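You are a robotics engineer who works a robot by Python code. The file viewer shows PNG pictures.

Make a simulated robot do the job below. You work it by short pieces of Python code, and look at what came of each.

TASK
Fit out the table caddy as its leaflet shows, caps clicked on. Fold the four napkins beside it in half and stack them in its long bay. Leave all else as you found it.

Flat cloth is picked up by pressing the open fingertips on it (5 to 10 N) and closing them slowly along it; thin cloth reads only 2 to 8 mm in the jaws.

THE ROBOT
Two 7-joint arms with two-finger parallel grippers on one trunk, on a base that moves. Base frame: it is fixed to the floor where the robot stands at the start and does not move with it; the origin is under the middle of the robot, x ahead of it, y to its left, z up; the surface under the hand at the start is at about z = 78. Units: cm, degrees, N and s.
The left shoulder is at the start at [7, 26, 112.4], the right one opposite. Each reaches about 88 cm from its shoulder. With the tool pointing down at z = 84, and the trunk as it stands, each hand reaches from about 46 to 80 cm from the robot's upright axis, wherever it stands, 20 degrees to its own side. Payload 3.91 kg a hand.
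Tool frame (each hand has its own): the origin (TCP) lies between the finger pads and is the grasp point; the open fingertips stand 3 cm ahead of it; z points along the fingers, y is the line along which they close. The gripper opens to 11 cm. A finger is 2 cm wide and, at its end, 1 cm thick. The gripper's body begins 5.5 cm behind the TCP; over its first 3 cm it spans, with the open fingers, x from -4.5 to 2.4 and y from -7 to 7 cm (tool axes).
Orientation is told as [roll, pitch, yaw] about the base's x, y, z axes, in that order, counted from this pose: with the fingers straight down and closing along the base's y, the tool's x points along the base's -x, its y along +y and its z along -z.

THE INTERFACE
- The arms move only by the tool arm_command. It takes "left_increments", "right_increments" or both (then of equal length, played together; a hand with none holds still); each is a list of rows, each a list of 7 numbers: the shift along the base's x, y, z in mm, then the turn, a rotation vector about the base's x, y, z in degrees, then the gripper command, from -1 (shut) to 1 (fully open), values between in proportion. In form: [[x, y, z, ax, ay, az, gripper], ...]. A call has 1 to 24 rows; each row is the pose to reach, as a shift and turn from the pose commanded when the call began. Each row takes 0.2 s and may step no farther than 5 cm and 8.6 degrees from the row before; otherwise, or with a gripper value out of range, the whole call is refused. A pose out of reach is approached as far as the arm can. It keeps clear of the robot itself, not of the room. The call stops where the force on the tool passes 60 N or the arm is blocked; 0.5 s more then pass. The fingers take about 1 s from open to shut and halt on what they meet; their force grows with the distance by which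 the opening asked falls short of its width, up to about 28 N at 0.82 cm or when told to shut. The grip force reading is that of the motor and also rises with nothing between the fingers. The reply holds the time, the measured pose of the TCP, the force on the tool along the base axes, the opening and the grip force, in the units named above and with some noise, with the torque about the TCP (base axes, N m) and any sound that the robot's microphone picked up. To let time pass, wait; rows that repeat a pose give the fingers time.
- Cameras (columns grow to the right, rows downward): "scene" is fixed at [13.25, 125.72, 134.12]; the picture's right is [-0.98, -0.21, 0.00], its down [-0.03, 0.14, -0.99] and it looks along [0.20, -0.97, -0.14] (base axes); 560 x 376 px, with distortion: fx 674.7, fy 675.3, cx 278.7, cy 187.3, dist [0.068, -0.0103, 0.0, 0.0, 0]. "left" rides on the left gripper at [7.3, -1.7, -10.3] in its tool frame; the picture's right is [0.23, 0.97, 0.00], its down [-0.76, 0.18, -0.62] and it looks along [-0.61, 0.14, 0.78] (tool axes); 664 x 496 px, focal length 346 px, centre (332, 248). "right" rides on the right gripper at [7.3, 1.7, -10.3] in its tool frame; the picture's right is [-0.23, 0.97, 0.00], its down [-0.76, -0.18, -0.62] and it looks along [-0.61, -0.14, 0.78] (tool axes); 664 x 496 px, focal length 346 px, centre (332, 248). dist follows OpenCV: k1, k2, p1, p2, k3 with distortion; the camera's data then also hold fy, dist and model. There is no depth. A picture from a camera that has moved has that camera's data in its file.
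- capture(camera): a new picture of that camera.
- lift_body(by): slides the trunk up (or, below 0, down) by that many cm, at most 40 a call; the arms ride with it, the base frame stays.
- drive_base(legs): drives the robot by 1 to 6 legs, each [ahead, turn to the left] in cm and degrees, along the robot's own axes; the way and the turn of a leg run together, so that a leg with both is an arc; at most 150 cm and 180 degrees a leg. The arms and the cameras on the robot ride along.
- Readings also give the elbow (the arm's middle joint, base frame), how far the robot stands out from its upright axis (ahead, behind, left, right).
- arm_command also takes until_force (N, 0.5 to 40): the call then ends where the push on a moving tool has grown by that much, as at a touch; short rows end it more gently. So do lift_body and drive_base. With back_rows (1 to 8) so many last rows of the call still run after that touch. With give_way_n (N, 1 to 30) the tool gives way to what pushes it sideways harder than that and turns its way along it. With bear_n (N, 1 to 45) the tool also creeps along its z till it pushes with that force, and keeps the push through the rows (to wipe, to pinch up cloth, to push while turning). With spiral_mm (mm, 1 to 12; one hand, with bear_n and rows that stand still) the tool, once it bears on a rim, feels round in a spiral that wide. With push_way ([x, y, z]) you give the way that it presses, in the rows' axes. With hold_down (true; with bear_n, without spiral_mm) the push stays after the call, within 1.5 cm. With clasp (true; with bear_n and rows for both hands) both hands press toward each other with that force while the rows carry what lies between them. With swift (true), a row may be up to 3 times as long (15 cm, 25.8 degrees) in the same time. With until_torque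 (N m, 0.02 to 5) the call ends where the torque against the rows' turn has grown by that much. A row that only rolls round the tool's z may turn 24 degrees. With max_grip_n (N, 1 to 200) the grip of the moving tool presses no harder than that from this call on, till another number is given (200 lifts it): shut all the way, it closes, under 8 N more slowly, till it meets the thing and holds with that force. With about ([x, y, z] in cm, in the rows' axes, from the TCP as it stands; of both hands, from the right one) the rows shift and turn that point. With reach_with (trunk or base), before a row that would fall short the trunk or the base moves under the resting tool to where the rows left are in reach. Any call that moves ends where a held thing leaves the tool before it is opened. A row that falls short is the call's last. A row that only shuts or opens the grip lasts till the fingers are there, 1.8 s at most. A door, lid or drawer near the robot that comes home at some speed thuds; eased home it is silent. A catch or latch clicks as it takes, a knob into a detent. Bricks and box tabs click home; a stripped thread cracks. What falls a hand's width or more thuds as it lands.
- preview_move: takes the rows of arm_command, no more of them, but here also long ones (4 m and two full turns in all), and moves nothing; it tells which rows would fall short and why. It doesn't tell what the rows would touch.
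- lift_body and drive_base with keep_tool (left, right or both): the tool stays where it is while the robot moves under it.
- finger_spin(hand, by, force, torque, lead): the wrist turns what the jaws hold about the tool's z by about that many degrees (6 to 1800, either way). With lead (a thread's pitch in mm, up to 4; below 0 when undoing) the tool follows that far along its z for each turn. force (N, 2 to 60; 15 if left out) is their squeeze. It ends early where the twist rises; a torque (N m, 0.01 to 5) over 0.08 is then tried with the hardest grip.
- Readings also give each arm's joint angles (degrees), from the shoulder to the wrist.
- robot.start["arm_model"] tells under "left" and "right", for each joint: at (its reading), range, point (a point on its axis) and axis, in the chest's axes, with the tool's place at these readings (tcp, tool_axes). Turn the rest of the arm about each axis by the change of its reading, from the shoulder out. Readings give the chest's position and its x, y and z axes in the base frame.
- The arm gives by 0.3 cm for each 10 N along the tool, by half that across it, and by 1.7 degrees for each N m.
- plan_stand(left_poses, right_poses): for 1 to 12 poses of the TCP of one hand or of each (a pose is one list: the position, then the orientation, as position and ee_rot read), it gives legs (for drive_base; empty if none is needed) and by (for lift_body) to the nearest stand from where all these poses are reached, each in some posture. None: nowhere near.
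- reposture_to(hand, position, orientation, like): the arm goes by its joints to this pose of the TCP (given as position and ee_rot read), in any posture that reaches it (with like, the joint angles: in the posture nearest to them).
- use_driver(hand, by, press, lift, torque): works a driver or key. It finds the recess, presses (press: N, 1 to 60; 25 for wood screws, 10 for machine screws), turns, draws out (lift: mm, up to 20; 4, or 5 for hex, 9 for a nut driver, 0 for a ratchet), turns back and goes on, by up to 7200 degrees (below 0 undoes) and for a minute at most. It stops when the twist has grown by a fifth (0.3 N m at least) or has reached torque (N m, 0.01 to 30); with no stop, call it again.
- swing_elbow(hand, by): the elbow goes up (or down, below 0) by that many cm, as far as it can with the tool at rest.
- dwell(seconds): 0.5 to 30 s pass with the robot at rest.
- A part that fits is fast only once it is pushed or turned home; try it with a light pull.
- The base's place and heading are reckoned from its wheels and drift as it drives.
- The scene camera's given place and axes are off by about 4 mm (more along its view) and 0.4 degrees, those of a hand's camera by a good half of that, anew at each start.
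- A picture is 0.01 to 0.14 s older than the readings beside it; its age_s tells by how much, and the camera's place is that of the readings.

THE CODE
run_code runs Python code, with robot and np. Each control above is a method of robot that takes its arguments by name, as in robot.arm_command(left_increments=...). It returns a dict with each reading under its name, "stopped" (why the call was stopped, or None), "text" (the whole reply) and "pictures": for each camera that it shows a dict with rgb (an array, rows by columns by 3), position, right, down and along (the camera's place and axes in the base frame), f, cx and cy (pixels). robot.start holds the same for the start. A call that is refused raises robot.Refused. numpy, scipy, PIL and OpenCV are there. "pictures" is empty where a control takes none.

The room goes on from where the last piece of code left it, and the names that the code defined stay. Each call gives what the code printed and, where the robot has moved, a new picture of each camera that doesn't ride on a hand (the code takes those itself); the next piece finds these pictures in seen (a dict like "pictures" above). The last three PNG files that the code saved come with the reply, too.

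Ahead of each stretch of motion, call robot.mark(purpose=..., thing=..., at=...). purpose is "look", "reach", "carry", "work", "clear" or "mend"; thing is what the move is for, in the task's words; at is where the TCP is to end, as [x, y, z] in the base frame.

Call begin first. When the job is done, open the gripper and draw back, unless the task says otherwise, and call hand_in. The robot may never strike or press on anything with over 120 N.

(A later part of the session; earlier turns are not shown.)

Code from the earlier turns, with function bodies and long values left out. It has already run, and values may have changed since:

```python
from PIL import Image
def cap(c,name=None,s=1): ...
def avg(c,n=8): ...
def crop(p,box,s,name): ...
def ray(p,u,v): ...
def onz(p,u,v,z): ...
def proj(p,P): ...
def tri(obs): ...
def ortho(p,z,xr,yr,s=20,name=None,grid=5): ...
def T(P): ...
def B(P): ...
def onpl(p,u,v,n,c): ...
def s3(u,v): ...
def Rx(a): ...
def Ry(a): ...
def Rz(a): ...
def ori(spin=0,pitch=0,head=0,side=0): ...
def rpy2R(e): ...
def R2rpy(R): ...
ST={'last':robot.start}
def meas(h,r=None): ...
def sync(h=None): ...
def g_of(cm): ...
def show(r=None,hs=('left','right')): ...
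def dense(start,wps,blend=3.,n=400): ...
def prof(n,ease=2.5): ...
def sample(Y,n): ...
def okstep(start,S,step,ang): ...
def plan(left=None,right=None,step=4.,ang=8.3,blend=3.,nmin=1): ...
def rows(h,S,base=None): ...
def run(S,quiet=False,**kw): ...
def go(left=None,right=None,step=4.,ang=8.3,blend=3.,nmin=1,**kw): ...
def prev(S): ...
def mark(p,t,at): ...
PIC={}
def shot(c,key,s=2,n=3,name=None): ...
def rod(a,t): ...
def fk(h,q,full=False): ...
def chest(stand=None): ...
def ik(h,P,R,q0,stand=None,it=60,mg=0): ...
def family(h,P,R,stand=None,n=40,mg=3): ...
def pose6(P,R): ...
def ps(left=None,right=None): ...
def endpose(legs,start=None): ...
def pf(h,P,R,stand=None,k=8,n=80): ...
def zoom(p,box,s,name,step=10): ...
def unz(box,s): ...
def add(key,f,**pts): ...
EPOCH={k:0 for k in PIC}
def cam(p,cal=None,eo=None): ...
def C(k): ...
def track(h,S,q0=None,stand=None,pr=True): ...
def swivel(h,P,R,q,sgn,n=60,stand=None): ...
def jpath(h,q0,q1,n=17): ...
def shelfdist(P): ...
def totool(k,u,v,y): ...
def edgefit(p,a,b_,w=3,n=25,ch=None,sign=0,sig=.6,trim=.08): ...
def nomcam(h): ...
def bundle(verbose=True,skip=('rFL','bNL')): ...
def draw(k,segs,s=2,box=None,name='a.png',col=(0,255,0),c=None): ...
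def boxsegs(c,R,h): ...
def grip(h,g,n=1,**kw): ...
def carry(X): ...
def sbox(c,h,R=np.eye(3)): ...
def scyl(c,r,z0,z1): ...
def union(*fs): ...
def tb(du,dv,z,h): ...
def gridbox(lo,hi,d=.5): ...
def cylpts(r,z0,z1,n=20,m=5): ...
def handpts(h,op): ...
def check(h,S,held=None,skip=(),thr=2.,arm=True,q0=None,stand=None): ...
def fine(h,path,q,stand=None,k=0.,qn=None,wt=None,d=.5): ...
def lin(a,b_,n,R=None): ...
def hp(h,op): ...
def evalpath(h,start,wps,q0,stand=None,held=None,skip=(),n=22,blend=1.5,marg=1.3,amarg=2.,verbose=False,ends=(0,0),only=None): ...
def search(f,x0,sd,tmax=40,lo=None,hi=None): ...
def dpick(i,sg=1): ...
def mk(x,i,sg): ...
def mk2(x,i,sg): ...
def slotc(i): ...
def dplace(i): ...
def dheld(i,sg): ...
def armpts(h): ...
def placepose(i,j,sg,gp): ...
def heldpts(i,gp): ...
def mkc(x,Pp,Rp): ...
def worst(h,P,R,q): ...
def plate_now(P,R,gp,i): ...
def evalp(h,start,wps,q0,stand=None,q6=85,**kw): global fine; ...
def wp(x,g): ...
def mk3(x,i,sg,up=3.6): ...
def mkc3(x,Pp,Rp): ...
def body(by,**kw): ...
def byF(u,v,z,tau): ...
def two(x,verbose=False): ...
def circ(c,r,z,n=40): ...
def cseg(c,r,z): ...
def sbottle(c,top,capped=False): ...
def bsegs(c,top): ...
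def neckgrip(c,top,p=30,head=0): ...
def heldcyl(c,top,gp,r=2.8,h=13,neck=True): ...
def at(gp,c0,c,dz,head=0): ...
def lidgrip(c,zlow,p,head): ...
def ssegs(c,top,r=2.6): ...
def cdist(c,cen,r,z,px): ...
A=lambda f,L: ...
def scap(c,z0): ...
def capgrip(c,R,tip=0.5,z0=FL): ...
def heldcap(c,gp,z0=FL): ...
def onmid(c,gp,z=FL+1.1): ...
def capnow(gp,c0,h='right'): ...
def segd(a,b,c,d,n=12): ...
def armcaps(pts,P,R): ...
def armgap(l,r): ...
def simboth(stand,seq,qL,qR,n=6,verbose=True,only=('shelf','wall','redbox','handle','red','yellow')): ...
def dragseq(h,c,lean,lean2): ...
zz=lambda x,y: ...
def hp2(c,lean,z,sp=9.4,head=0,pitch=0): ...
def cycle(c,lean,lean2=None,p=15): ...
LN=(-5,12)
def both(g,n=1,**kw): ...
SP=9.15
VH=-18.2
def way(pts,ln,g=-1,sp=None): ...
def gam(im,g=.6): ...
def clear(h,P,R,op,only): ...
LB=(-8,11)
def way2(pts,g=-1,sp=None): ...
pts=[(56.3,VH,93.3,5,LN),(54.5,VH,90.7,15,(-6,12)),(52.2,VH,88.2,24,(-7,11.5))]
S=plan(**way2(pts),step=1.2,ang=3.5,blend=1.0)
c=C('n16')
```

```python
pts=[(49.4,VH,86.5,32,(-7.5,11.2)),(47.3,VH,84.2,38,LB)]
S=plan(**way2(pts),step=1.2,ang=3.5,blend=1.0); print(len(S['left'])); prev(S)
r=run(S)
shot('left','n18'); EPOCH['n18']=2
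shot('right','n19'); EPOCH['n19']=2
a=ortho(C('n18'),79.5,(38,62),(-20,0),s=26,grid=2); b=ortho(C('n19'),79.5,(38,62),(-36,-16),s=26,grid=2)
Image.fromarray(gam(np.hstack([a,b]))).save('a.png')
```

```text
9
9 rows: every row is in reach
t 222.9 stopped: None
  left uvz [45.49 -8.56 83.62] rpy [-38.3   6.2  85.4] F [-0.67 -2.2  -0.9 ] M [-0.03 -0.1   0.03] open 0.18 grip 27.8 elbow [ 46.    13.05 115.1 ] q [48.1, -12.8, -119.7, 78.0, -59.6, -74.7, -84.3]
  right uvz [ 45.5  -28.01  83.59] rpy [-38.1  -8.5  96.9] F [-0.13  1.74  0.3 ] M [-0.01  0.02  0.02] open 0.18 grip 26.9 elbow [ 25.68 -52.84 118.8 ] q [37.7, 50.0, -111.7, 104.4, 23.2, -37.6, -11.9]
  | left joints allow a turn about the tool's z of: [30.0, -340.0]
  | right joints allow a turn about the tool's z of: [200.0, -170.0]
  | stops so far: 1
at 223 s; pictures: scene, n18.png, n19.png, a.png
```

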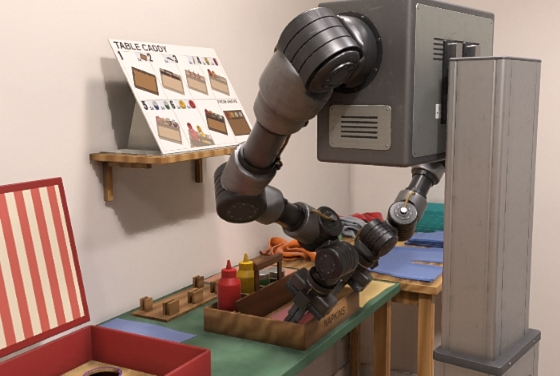

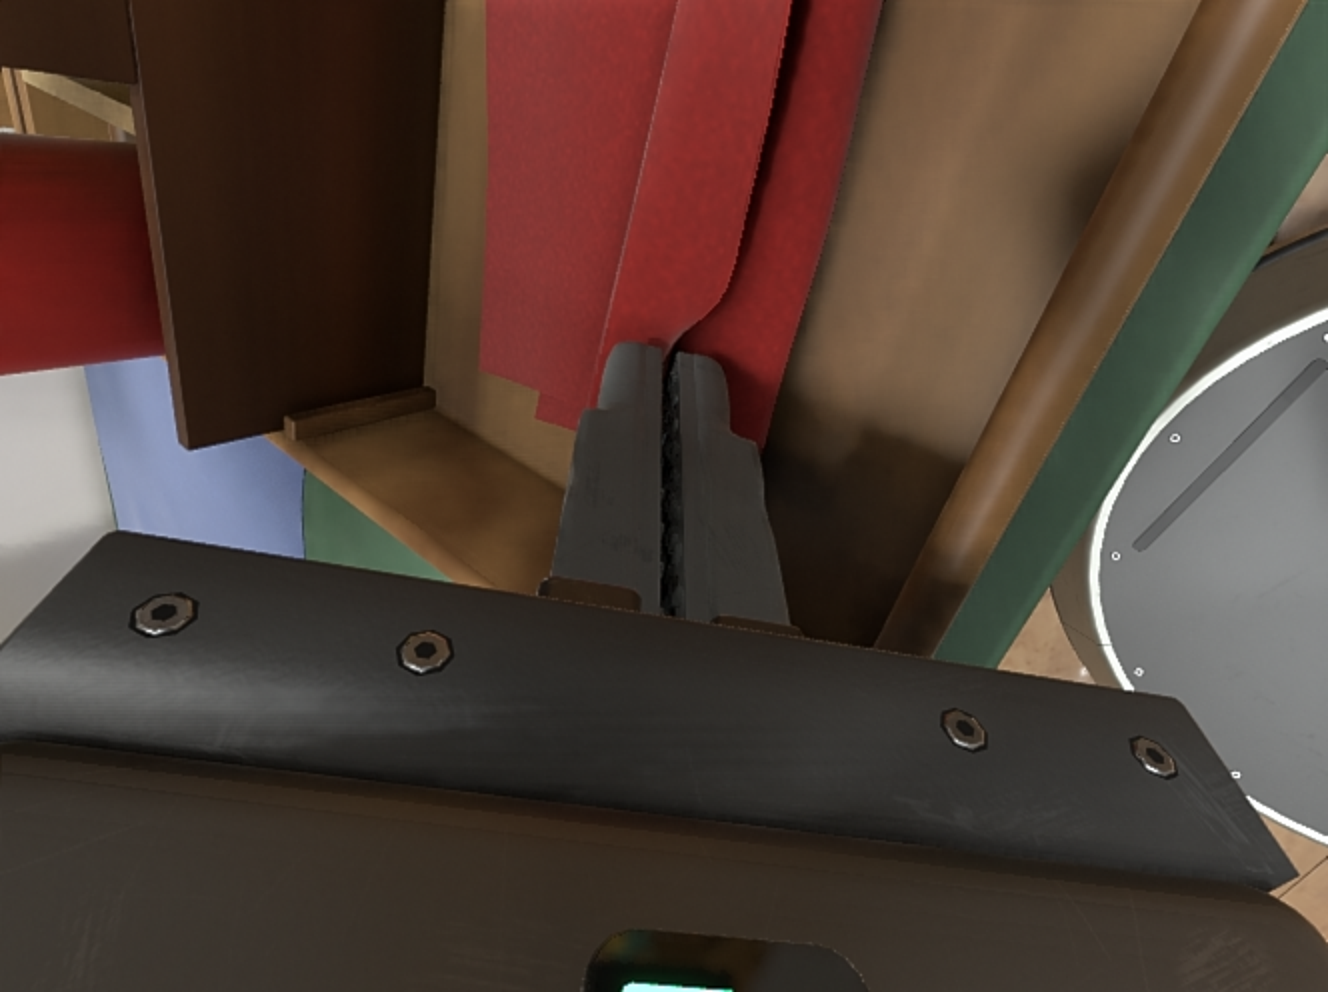

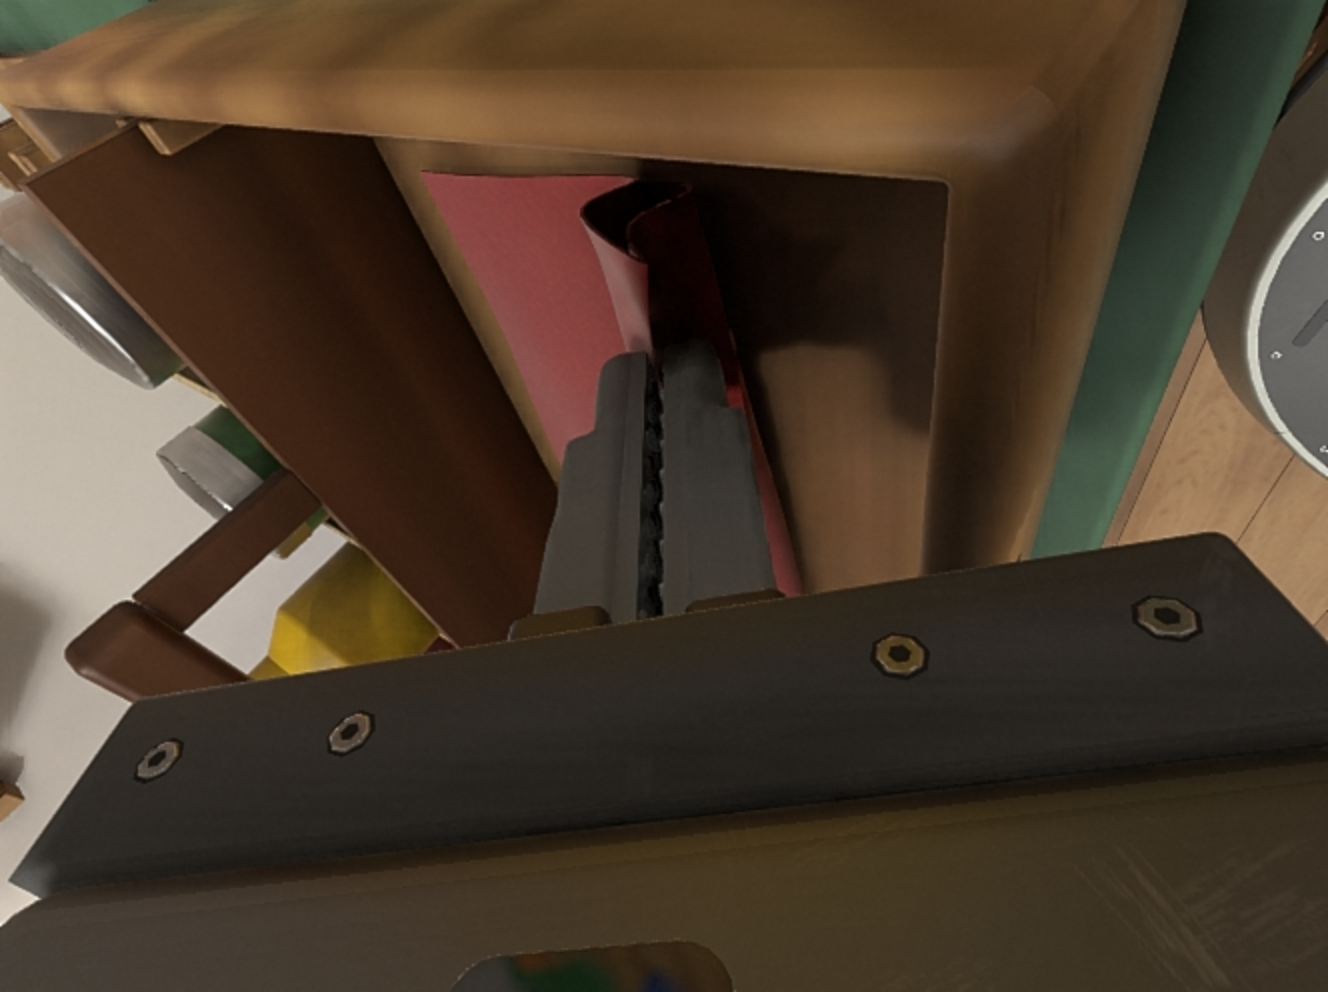

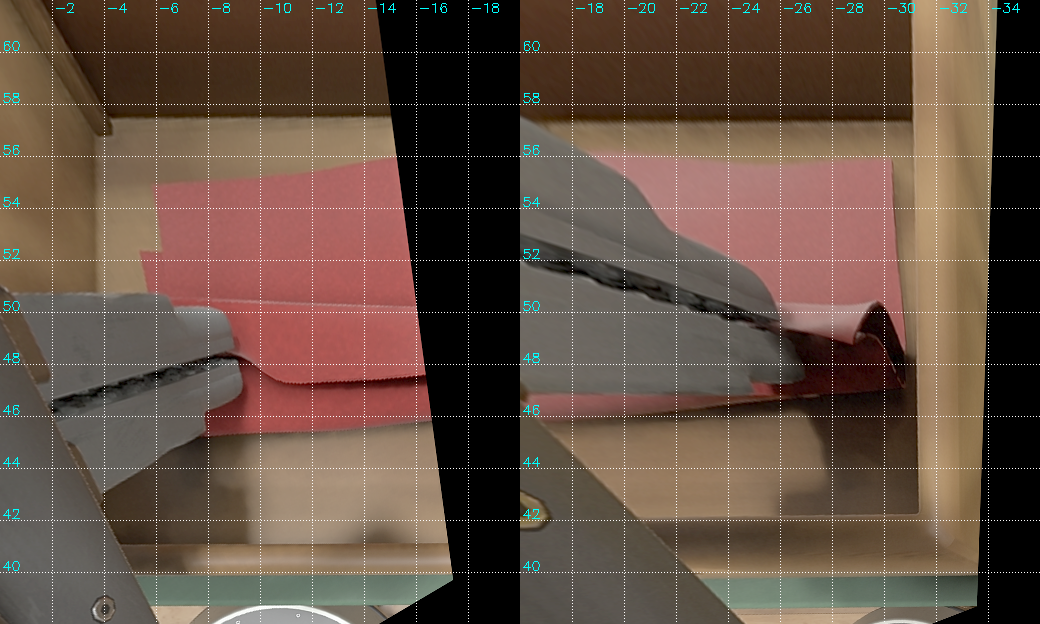

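```python
mark('clear','red napkin',[45,VH,90])
g16=g_of(1.6)
S=plan(**way2([(47.35,VH,84.4,37,LB)],g=g16),step=1.2,nmin=2)
r=run({h:S[h]+[S[h][-1]]*2 for h in S})
shot('left','n20'); EPOCH['n20']=2
shot('right','n21'); EPOCH['n21']=2
```

```text
t 223.8 stopped: None
  left uvz [45.52 -8.55 83.86] rpy [-37.2   6.4  85.5] F [-0.48 -0.47 -1.1 ] M [ 0.01 -0.12  0.06] open 1.59 grip 0.0 elbow [ 46.32  13.36 115.3 ] q [48.5, -12.2, -118.7, 78.9, -60.3, -73.8, -84.2]
  right uvz [ 45.58 -28.07  83.86] rpy [-37.6  -8.4  96.6] F [-0.1  -0.03 -0.1 ] M [-0.   -0.02  0.02] open 1.59 grip 0.0 elbow [ 25.83 -53.   119.  ] q [38.2, 50.2, -111.5, 105.1, 22.0, -38.4, -11.3]
  | left joints allow a turn about the tool's z of: [30.0, -340.0]
  | right joints allow a turn about the tool's z of: [200.0, -170.0]
  | stops so far: 1
at 224 s; pictures: scene, n20.png, n21.png
```

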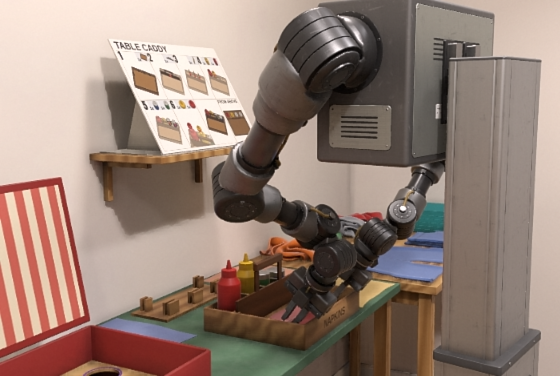

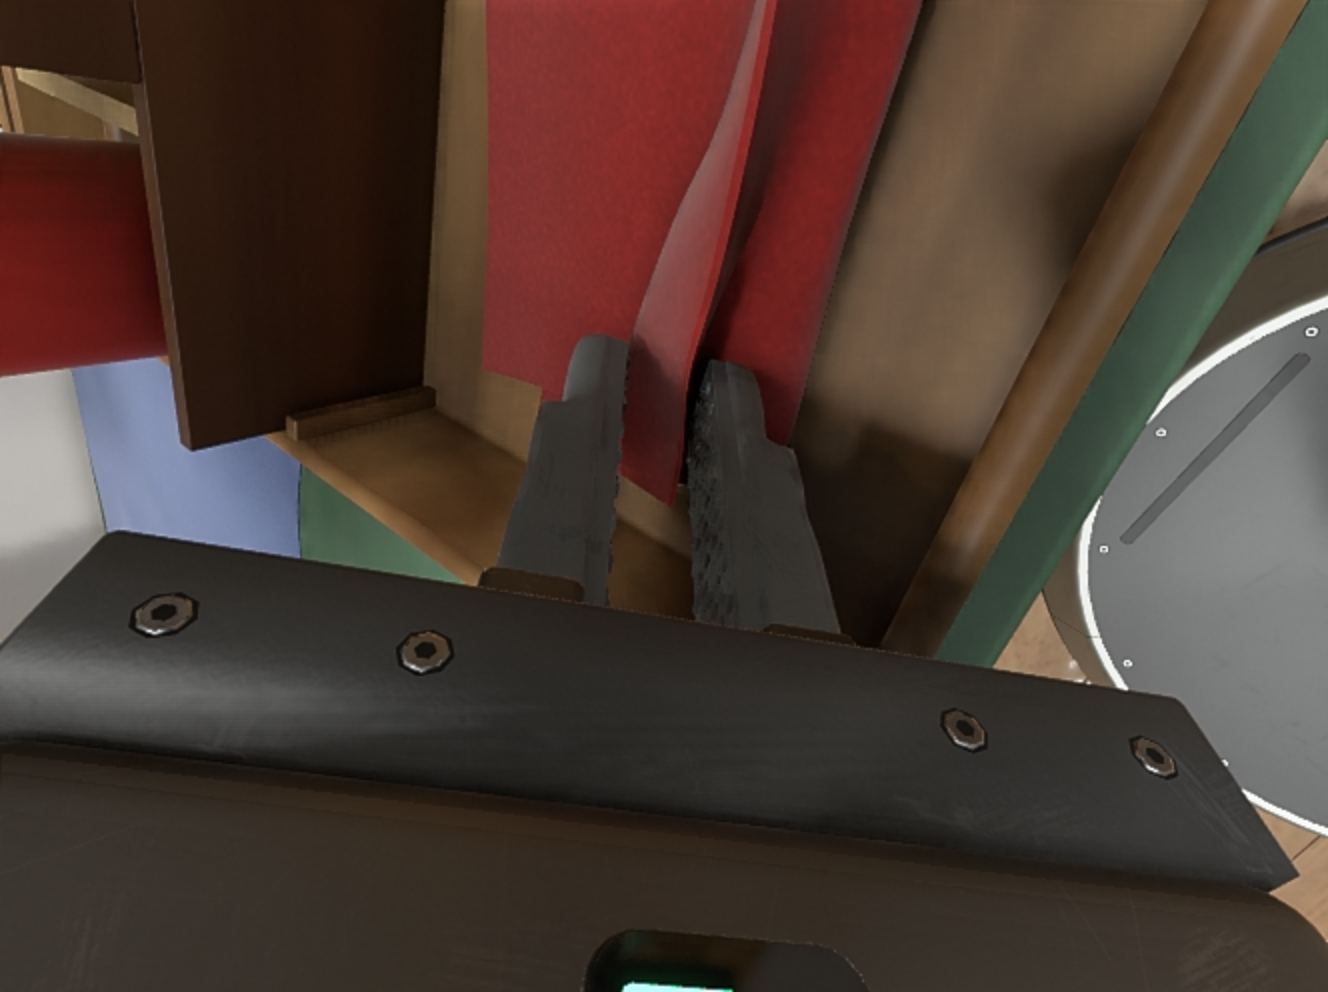

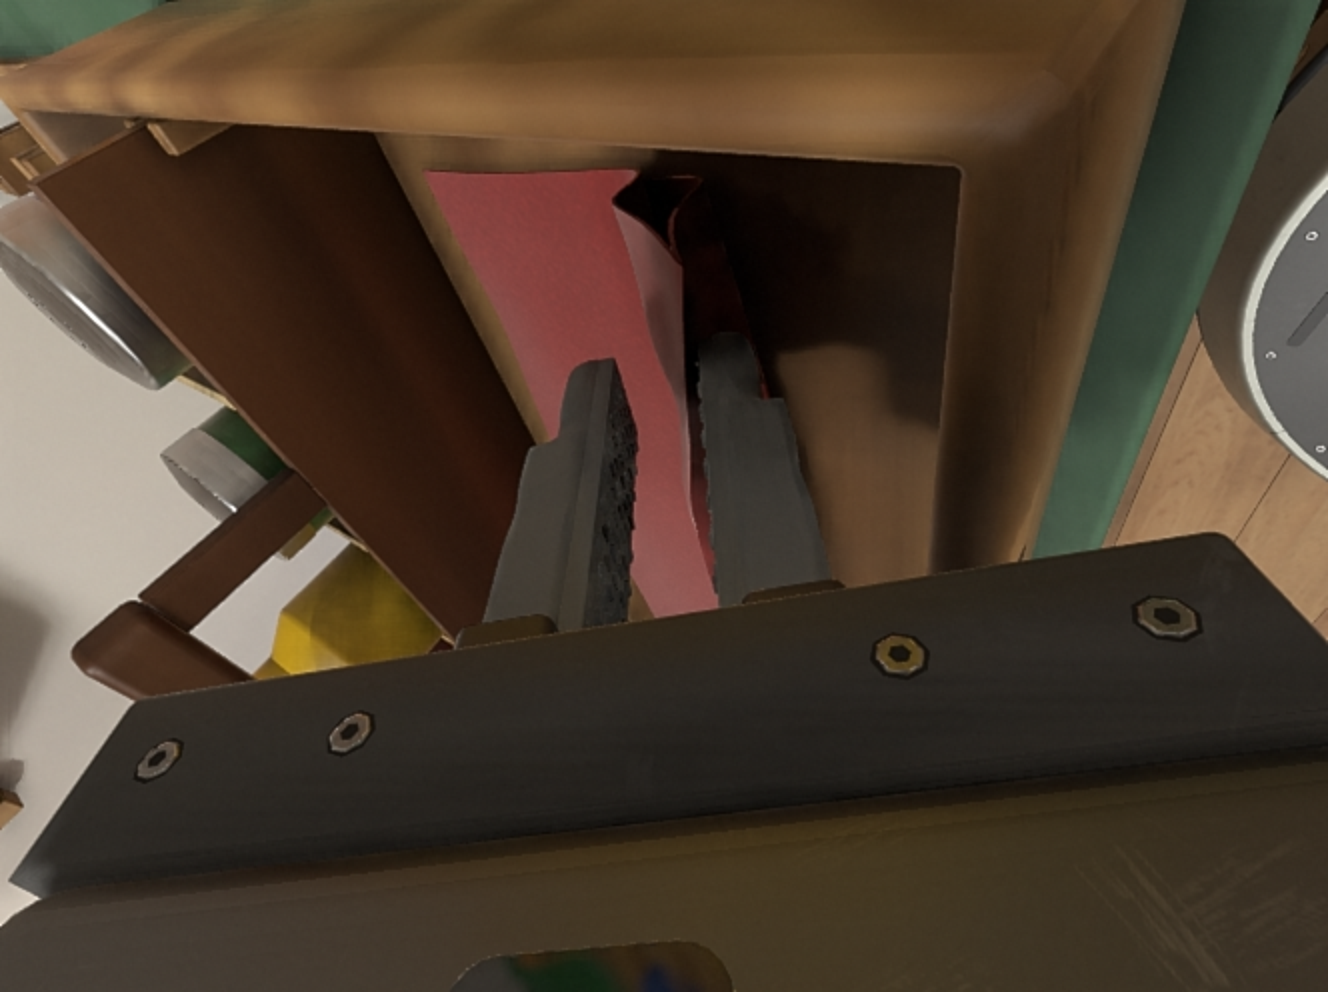

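```python
pts=[(45.2,VH,84.7,21,LB),(44.2,VH,85.8,12,LB),(43.7,VH,88.5,7,LB),(45.5,VH,95,0,LN)]
S=plan(**way2(pts,g=g16),step=1.5,ang=5,blend=.7); print(len(S['left']))
print([min([v for k,v in clear(h,P,R,1.6,('tray',)).items()]+[2]) for h in S for P,R,g in S[h]])
r=run(S)
shot('left','n22'); EPOCH['n22']=2
shot('right','n23'); EPOCH['n23']=2
a=ortho(C('n22'),79.5,(38,62),(-20,0),s=26,grid=2); b=ortho(C('n23'),79.5,(38,62),(-36,-10),s=26,grid=2)
Image.fromarray(gam(np.hstack([a,b]))).save('a.png')
```

```text
18
[0.9, 1.0, 1.0, 1.0, 0.9, 0.8, 0.7, 0.7, 0.6, 0.5, 1.1, 1.1, 2, 2, 2, 2, 2, 2, 1.0, 1.0, 1.0, 1.0, 0.9, 0.8, 0.7, 0.7, 0.6, 0.5, 1.1, 1.1, 2, 2, 2, 2, 2, 2]
t 228.0 stopped: None
  left uvz [45.47 -8.71 95.1 ] rpy [ 0.1  4.9 90. ] F [ 0.06 -0.19 -0.9 ] M [0.02 0.02 0.  ] open 1.59 grip 0.0 elbow [ 55.06  13.9  128.3 ] q [72.4, -9.2, -109.5, 93.1, -69.5, -19.8, -70.7]
  right uvz [ 45.52 -28.08  95.01] rpy [ -0.1 -11.8  90.1] F [-0.41  0.29 -0.1 ] M [-0.05 -0.06  0.01] open 1.59 grip 0.0 elbow [ 36.14 -53.12 130.  ] q [69.5, 47.6, -105.2, 114.9, -57.0, -18.1, 51.9]
  | left joints allow a turn about the tool's z of: [110.0, -240.0]
  | right joints allow a turn about the tool's z of: [120.0, -230.0]
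  | stops so far: 1
at 228 s; pictures: scene, n22.png, n23.png, a.png
```

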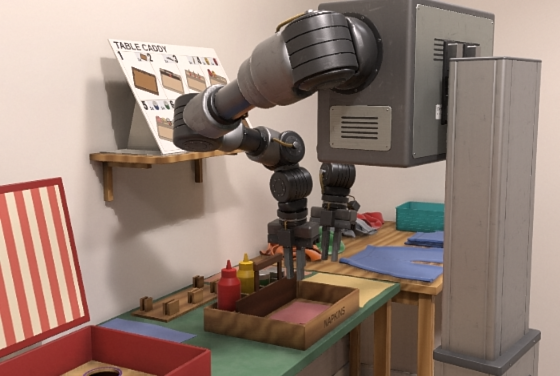

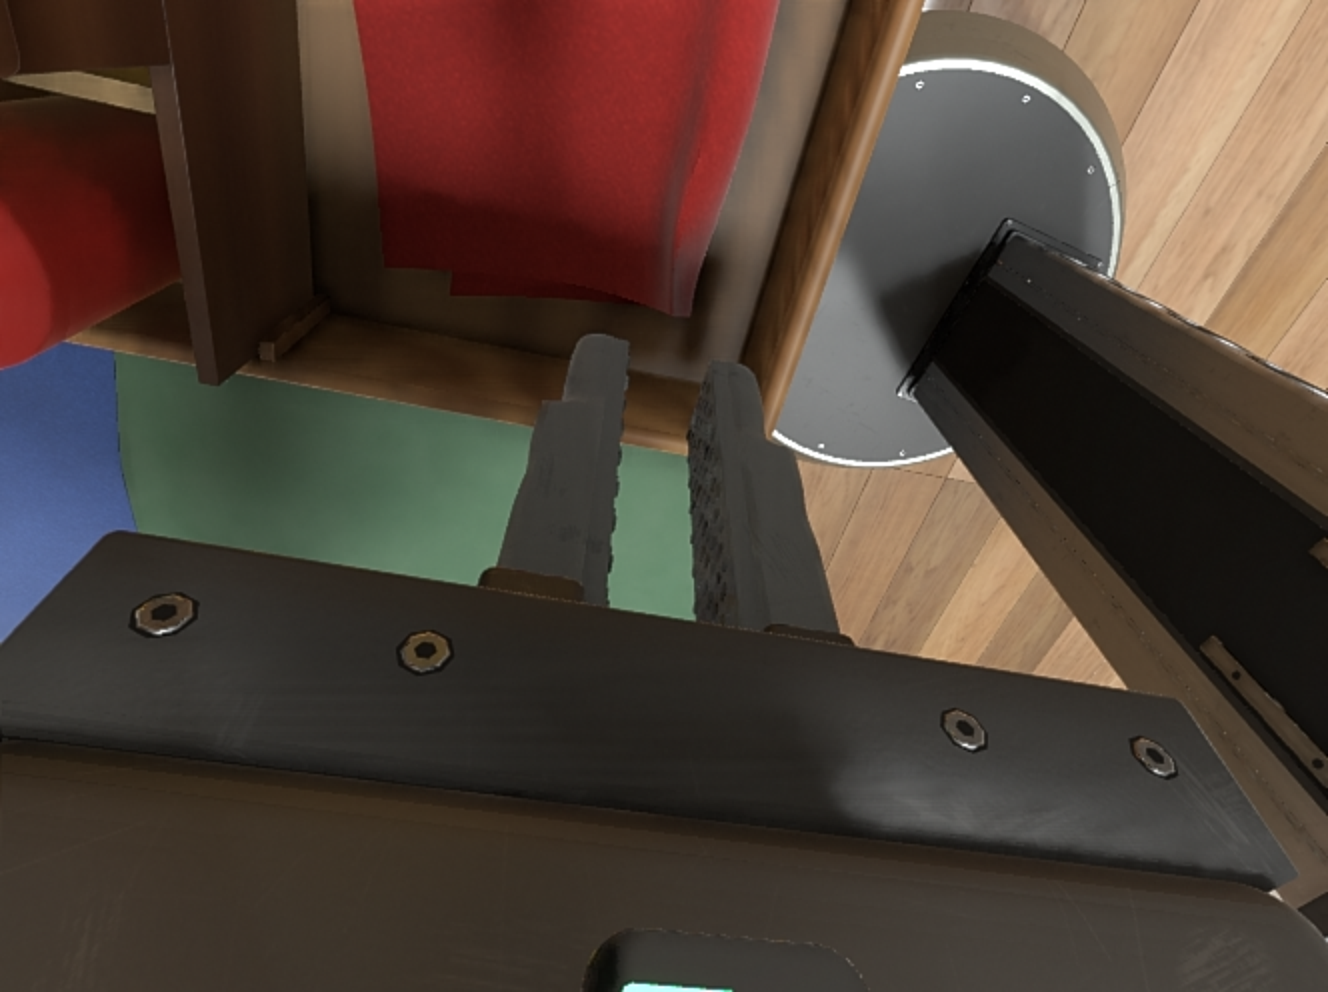

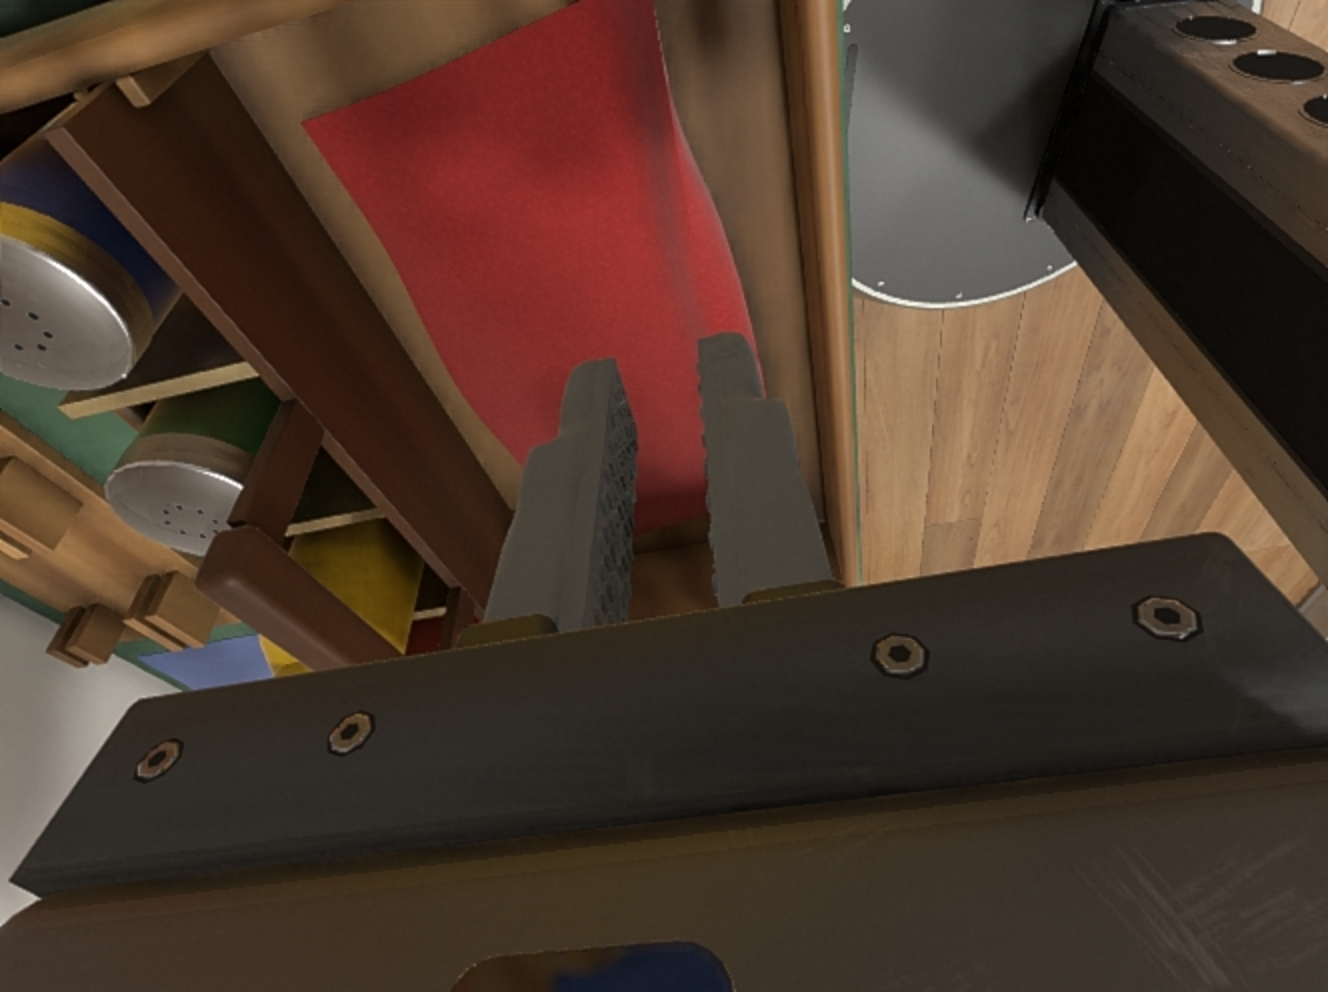

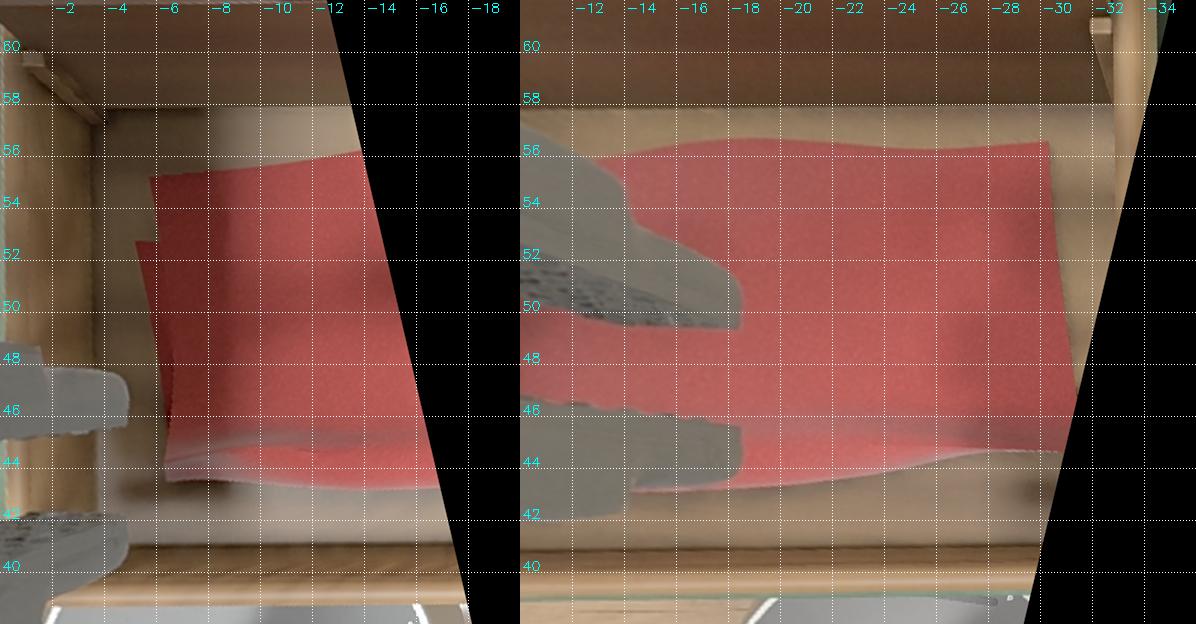

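```python
shot('scene','S13',s=0,n=6)
a=gam(zoom(PIC['S13'],(255,280,355,335),12,None),.8); Image.fromarray(a).save('a.png')
Image.fromarray(gam(zoom(PIC['n22'],(290,60,400,180),8,None),.55)).save('b.png')
for z in (79.5,80.5,81.5,82.5): print(z,onz(C('n22'),*zz(690,317),z),onz(C('n22'),*zz(672,314),z),onz(C('n23'),*zz(655,0),z),onz(C('n23'),*zz(750,330),z),onz(C('n22'),*zz(778,0),z))
```

```text
79.5 [43.48 -6.38 79.5 ] [44.2  -6.34 79.5 ] [ 44.56 -30.89  79.5 ] [ 43.32 -18.37  79.5 ] [ 43.3  -16.89  79.5 ]
80.5 [43.61 -6.71 80.5 ] [44.31 -6.67 80.5 ] [ 44.53 -31.15  80.5 ] [ 43.35 -19.15  80.5 ] [ 43.44 -16.82  80.5 ]
81.5 [43.75 -7.03 81.5 ] [44.41 -7.   81.5 ] [ 44.5  -31.41  81.5 ] [ 43.37 -19.93  81.5 ] [ 43.58 -16.76  81.5 ]
82.5 [43.88 -7.36 82.5 ] [44.52 -7.33 82.5 ] [ 44.48 -31.68  82.5 ] [ 43.4  -20.71  82.5 ] [ 43.73 -16.69  82.5 ]
at 228 s; pictures: a.png, b.png
```

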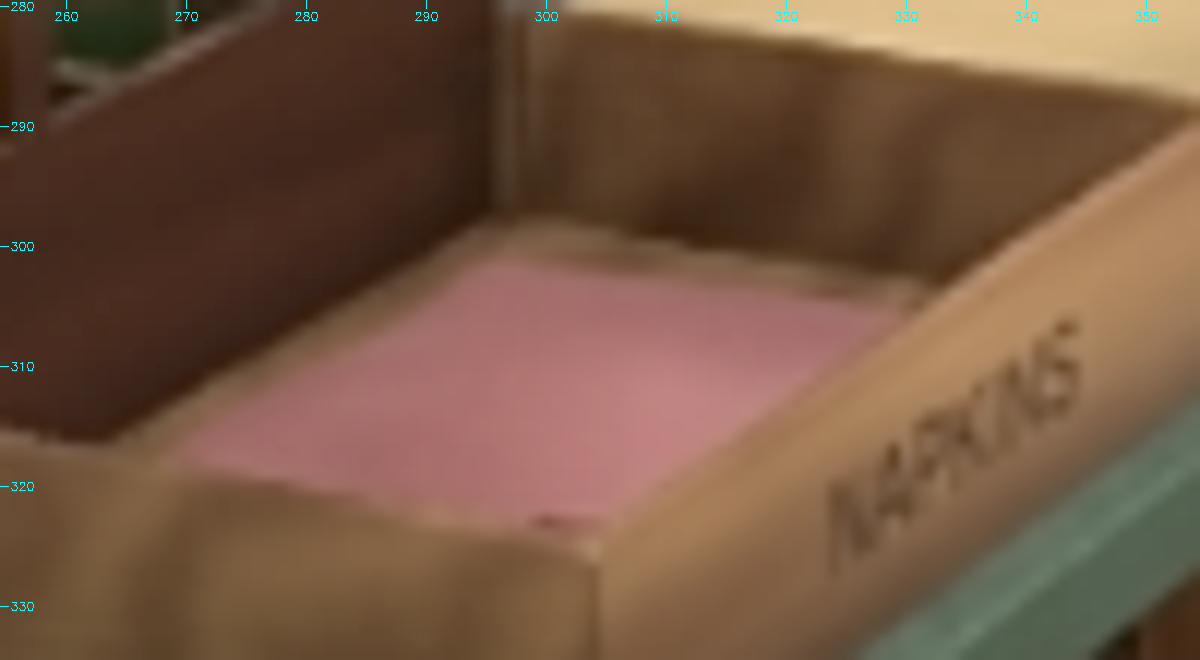

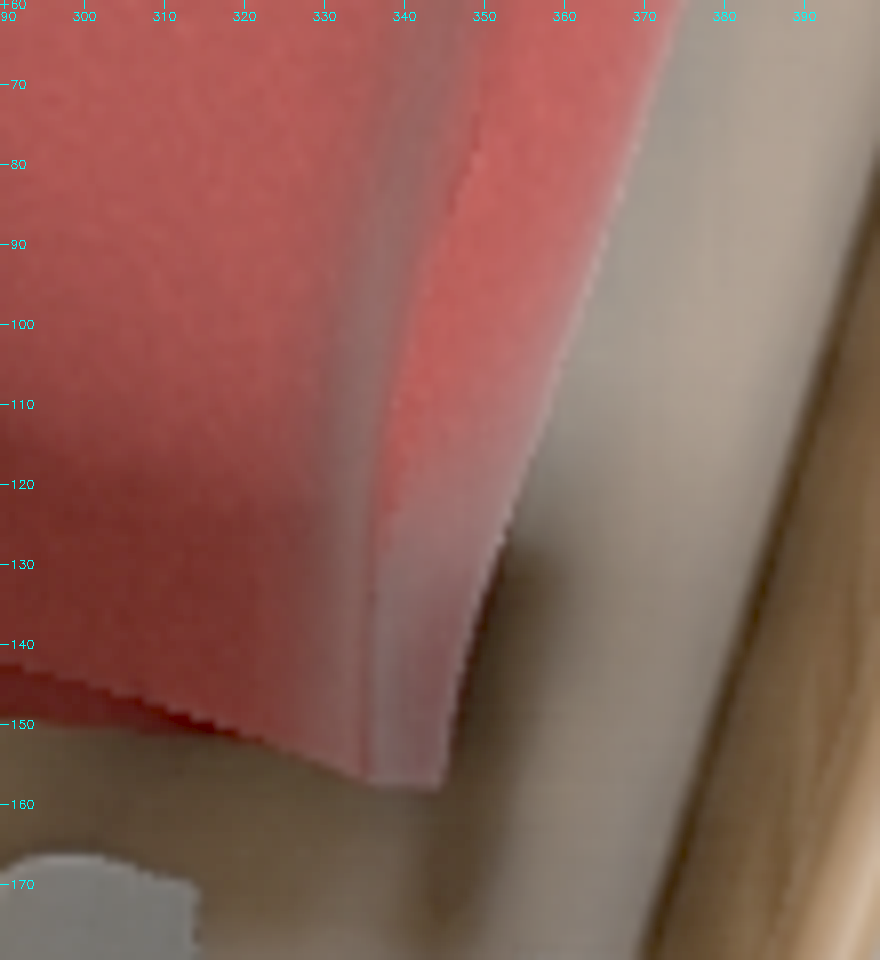

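```python
for p in ((299.5,323),(301,322.8),(302.5,322.8)):
    print(tri([(C('S13'),*p),(C('n22'),*zz(672,314))]))
Image.fromarray(gam(zoom(PIC['S13'],(285,310,320,335),30,None),.8)).save('a.png')
im=gam(zoom(PIC['n23'],(290,0,400,200),5,None),.7); im2=gam(zoom(PIC['n22'],(290,0,400,200),5,None),.7)
Image.fromarray(np.hstack([im,im2])).save('b.png')
```

```text
(array([44.06, -7.5 , 82.31]), [[-2.2, -0.2], [6.9, -1.8]])
(array([43.91, -7.59, 82.36]), [[-2.9, -0.2], [9.3, -2.4]])
(array([43.76, -7.67, 82.37]), [[-3.7, -0.3], [11.7, -3.0]])
at 228 s; pictures: a.png, b.png
```

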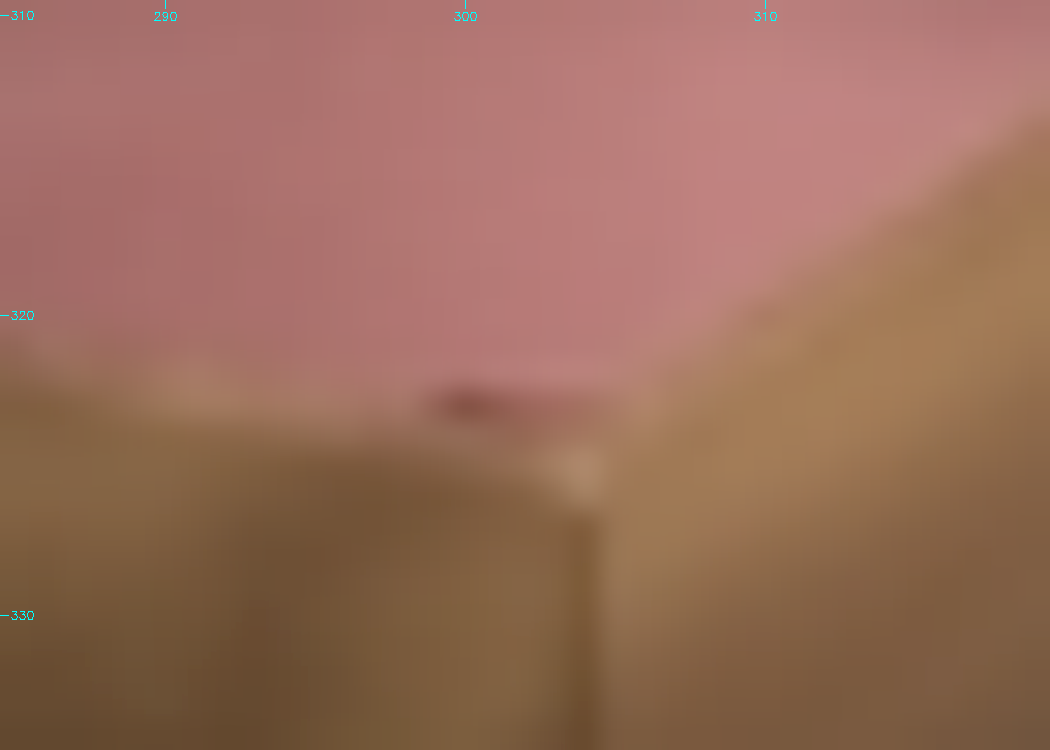

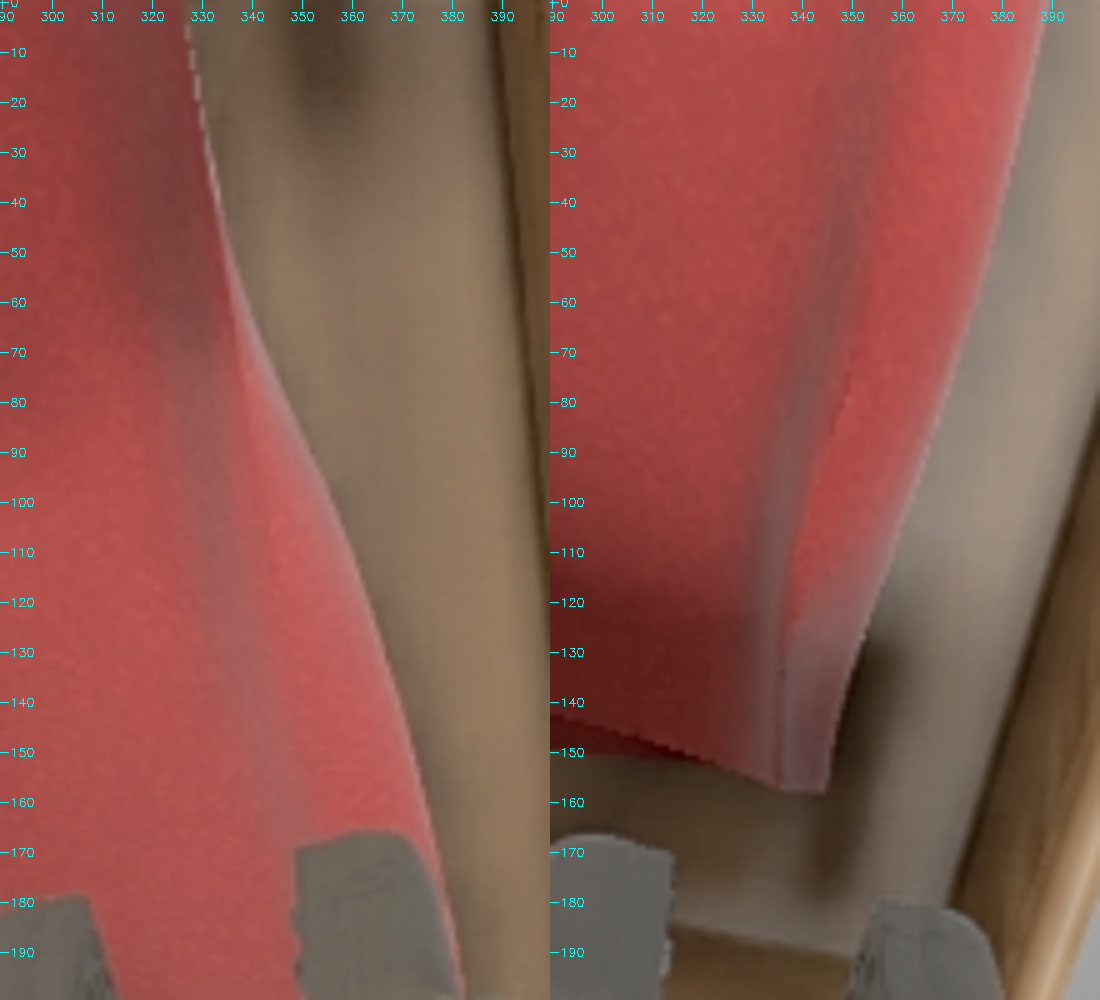

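```python
VS=-17.0
pts=[(49.6,VS,87,0,LN),(49.6,VS,83.35,0,LN)]
pts2=[(43.55,VS,83.35,-8,LN)]
qL=ST['last']['left_joint angles']; qR=ST['last']['right_joint angles']
seq=[('s%d'%i,*hp2(p[:2],p[4],p[2],sp=7.6,pitch=p[3])) for i,p in enumerate(pts+pts2+[(44.5,VS,92,0,LN)])]
simboth(None,seq,qL,qR)
from scipy.spatial import cKDTree
for n,L,R_ in seq:
    XL=np.vstack(list(handpts('left',1.6).values()))@L[1].T+L[0]; XR=np.vstack(list(handpts('right',1.6).values()))@R_[1].T+R_[0]
    print(n,'hand gap %.1f'%cKDTree(XL).query(XR)[0].min(),clear('left',*L,1.6,('tray','floor','long','handle','red')),clear('right',*R_,1.6,('tray','floor','long','handle','red')))
```

```text
s0: 
    l [  66.  -10. -115.   74.  -58.  -18.  -88.] err 0.00 lm 13(j2) ob 4.8 handle elb [ 53.  14. 124.] j5 [ 52.  -7. 113.]
    r [  62.   37. -106.   96.  -50.  -16.   43.] err 0.00 lm 28(j5) ob 4.5 handle elb [ 39. -48. 125.] j5 [ 51. -32. 113.] gap 10.0
s1: 
    l [  62.  -11. -118.   67.  -54.  -17.  -93.] err 0.01 lm 12(j2) ob 4.2 handle elb [ 52.  13. 122.] j5 [ 52.  -7. 110.]
    r [  59.   35. -107.   89.  -45.  -15.   39.] err 0.01 lm 35(j5) ob 3.9 handle elb [ 39. -47. 123.] j5 [ 51. -32. 109.] gap 10.0
s2: 
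    l [  60.  -11. -116.   71.  -56.  -14.  -90.] err 0.01 lm 12(j2) ob 4.9 handle elb [ 51.  14. 121.] j5 [ 49.  -7. 109.]
    r [  58.   37. -108.   94.  -50.  -13.   44.] err 0.01 lm 34(j5) ob 4.6 handle elb [ 38. -48. 123.] j5 [ 49. -32. 109.] gap 10.0
s3: 
    l [  69.  -10. -111.   89.  -67.  -22.  -74.] err 0.00 lm 13(j2) ob 8.4 handle elb [ 54.  13. 126.] j5 [ 47.  -8. 118.]
    r [  65.   44. -106.  113.  -55.  -22.   53.] err 0.00 lm 29(j5) ob 8.3 handle elb [ 37. -51. 127.] j5 [ 47. -32. 117.] gap 10.0
s0 hand gap 5.0 {} {}
s1 hand gap 5.0 {'fing/floor': 1.1} {'fing/floor': 1.1}
s2 hand gap 5.0 {'fing/tray': 0.5, 'fing/floor': 0.9} {'fing/tray': 0.5, 'fing/floor': 0.8}
s3 hand gap 5.0 {} {}
at 228 s; pictures: none, as the robot has not moved
```

```python
mark('work','red napkin',[43.5,VS,83.4])
S=plan(**way2(pts,g=g16,sp=7.6),step=2.2,blend=1.5)
r=run(S,quiet=True)
S=plan(**way2(pts2,g=g16,sp=7.6),step=.8,ang=2)
r=run(S,until_force=5)
shot('left','n24'); EPOCH['n24']=2
shot('right','n25'); EPOCH['n25']=2
a=ortho(C('n24'),79.5,(38,62),(-20,0),s=26,grid=2); b=ortho(C('n25'),79.5,(38,62),(-36,-10),s=26,grid=2)
Image.fromarray(gam(np.hstack([a,b]))).save('a.png')
```

```text
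t 232.9 stopped: None
  left uvz [43.94 -9.09 83.35] rpy [ 8.   4.7 90.7] F [ 0.29  0.09 -0.7 ] M [-0.02  0.06  0.  ] open 1.59 grip 0.0 elbow [ 51.01  13.47 120.7 ] q [59.7, -10.8, -116.1, 70.7, -56.6, -13.8, -90.1]
  right uvz [ 43.92 -25.37  83.35] rpy [  7.9 -11.7  88.4] F [ 0.13 -0.07  0.2 ] M [0.   0.   0.01] open 1.59 grip 0.0 elbow [ 37.79 -47.68 122.3 ] q [57.5, 36.8, -107.4, 94.0, -50.5, -14.1, 43.6]
  | left joints allow a turn about the tool's z of: [100.0, -260.0]
  | right joints allow a turn about the tool's z of: [140.0, -230.0]
  | stops so far: 1
at 233 s; pictures: scene, n24.png, n25.png, a.png
```

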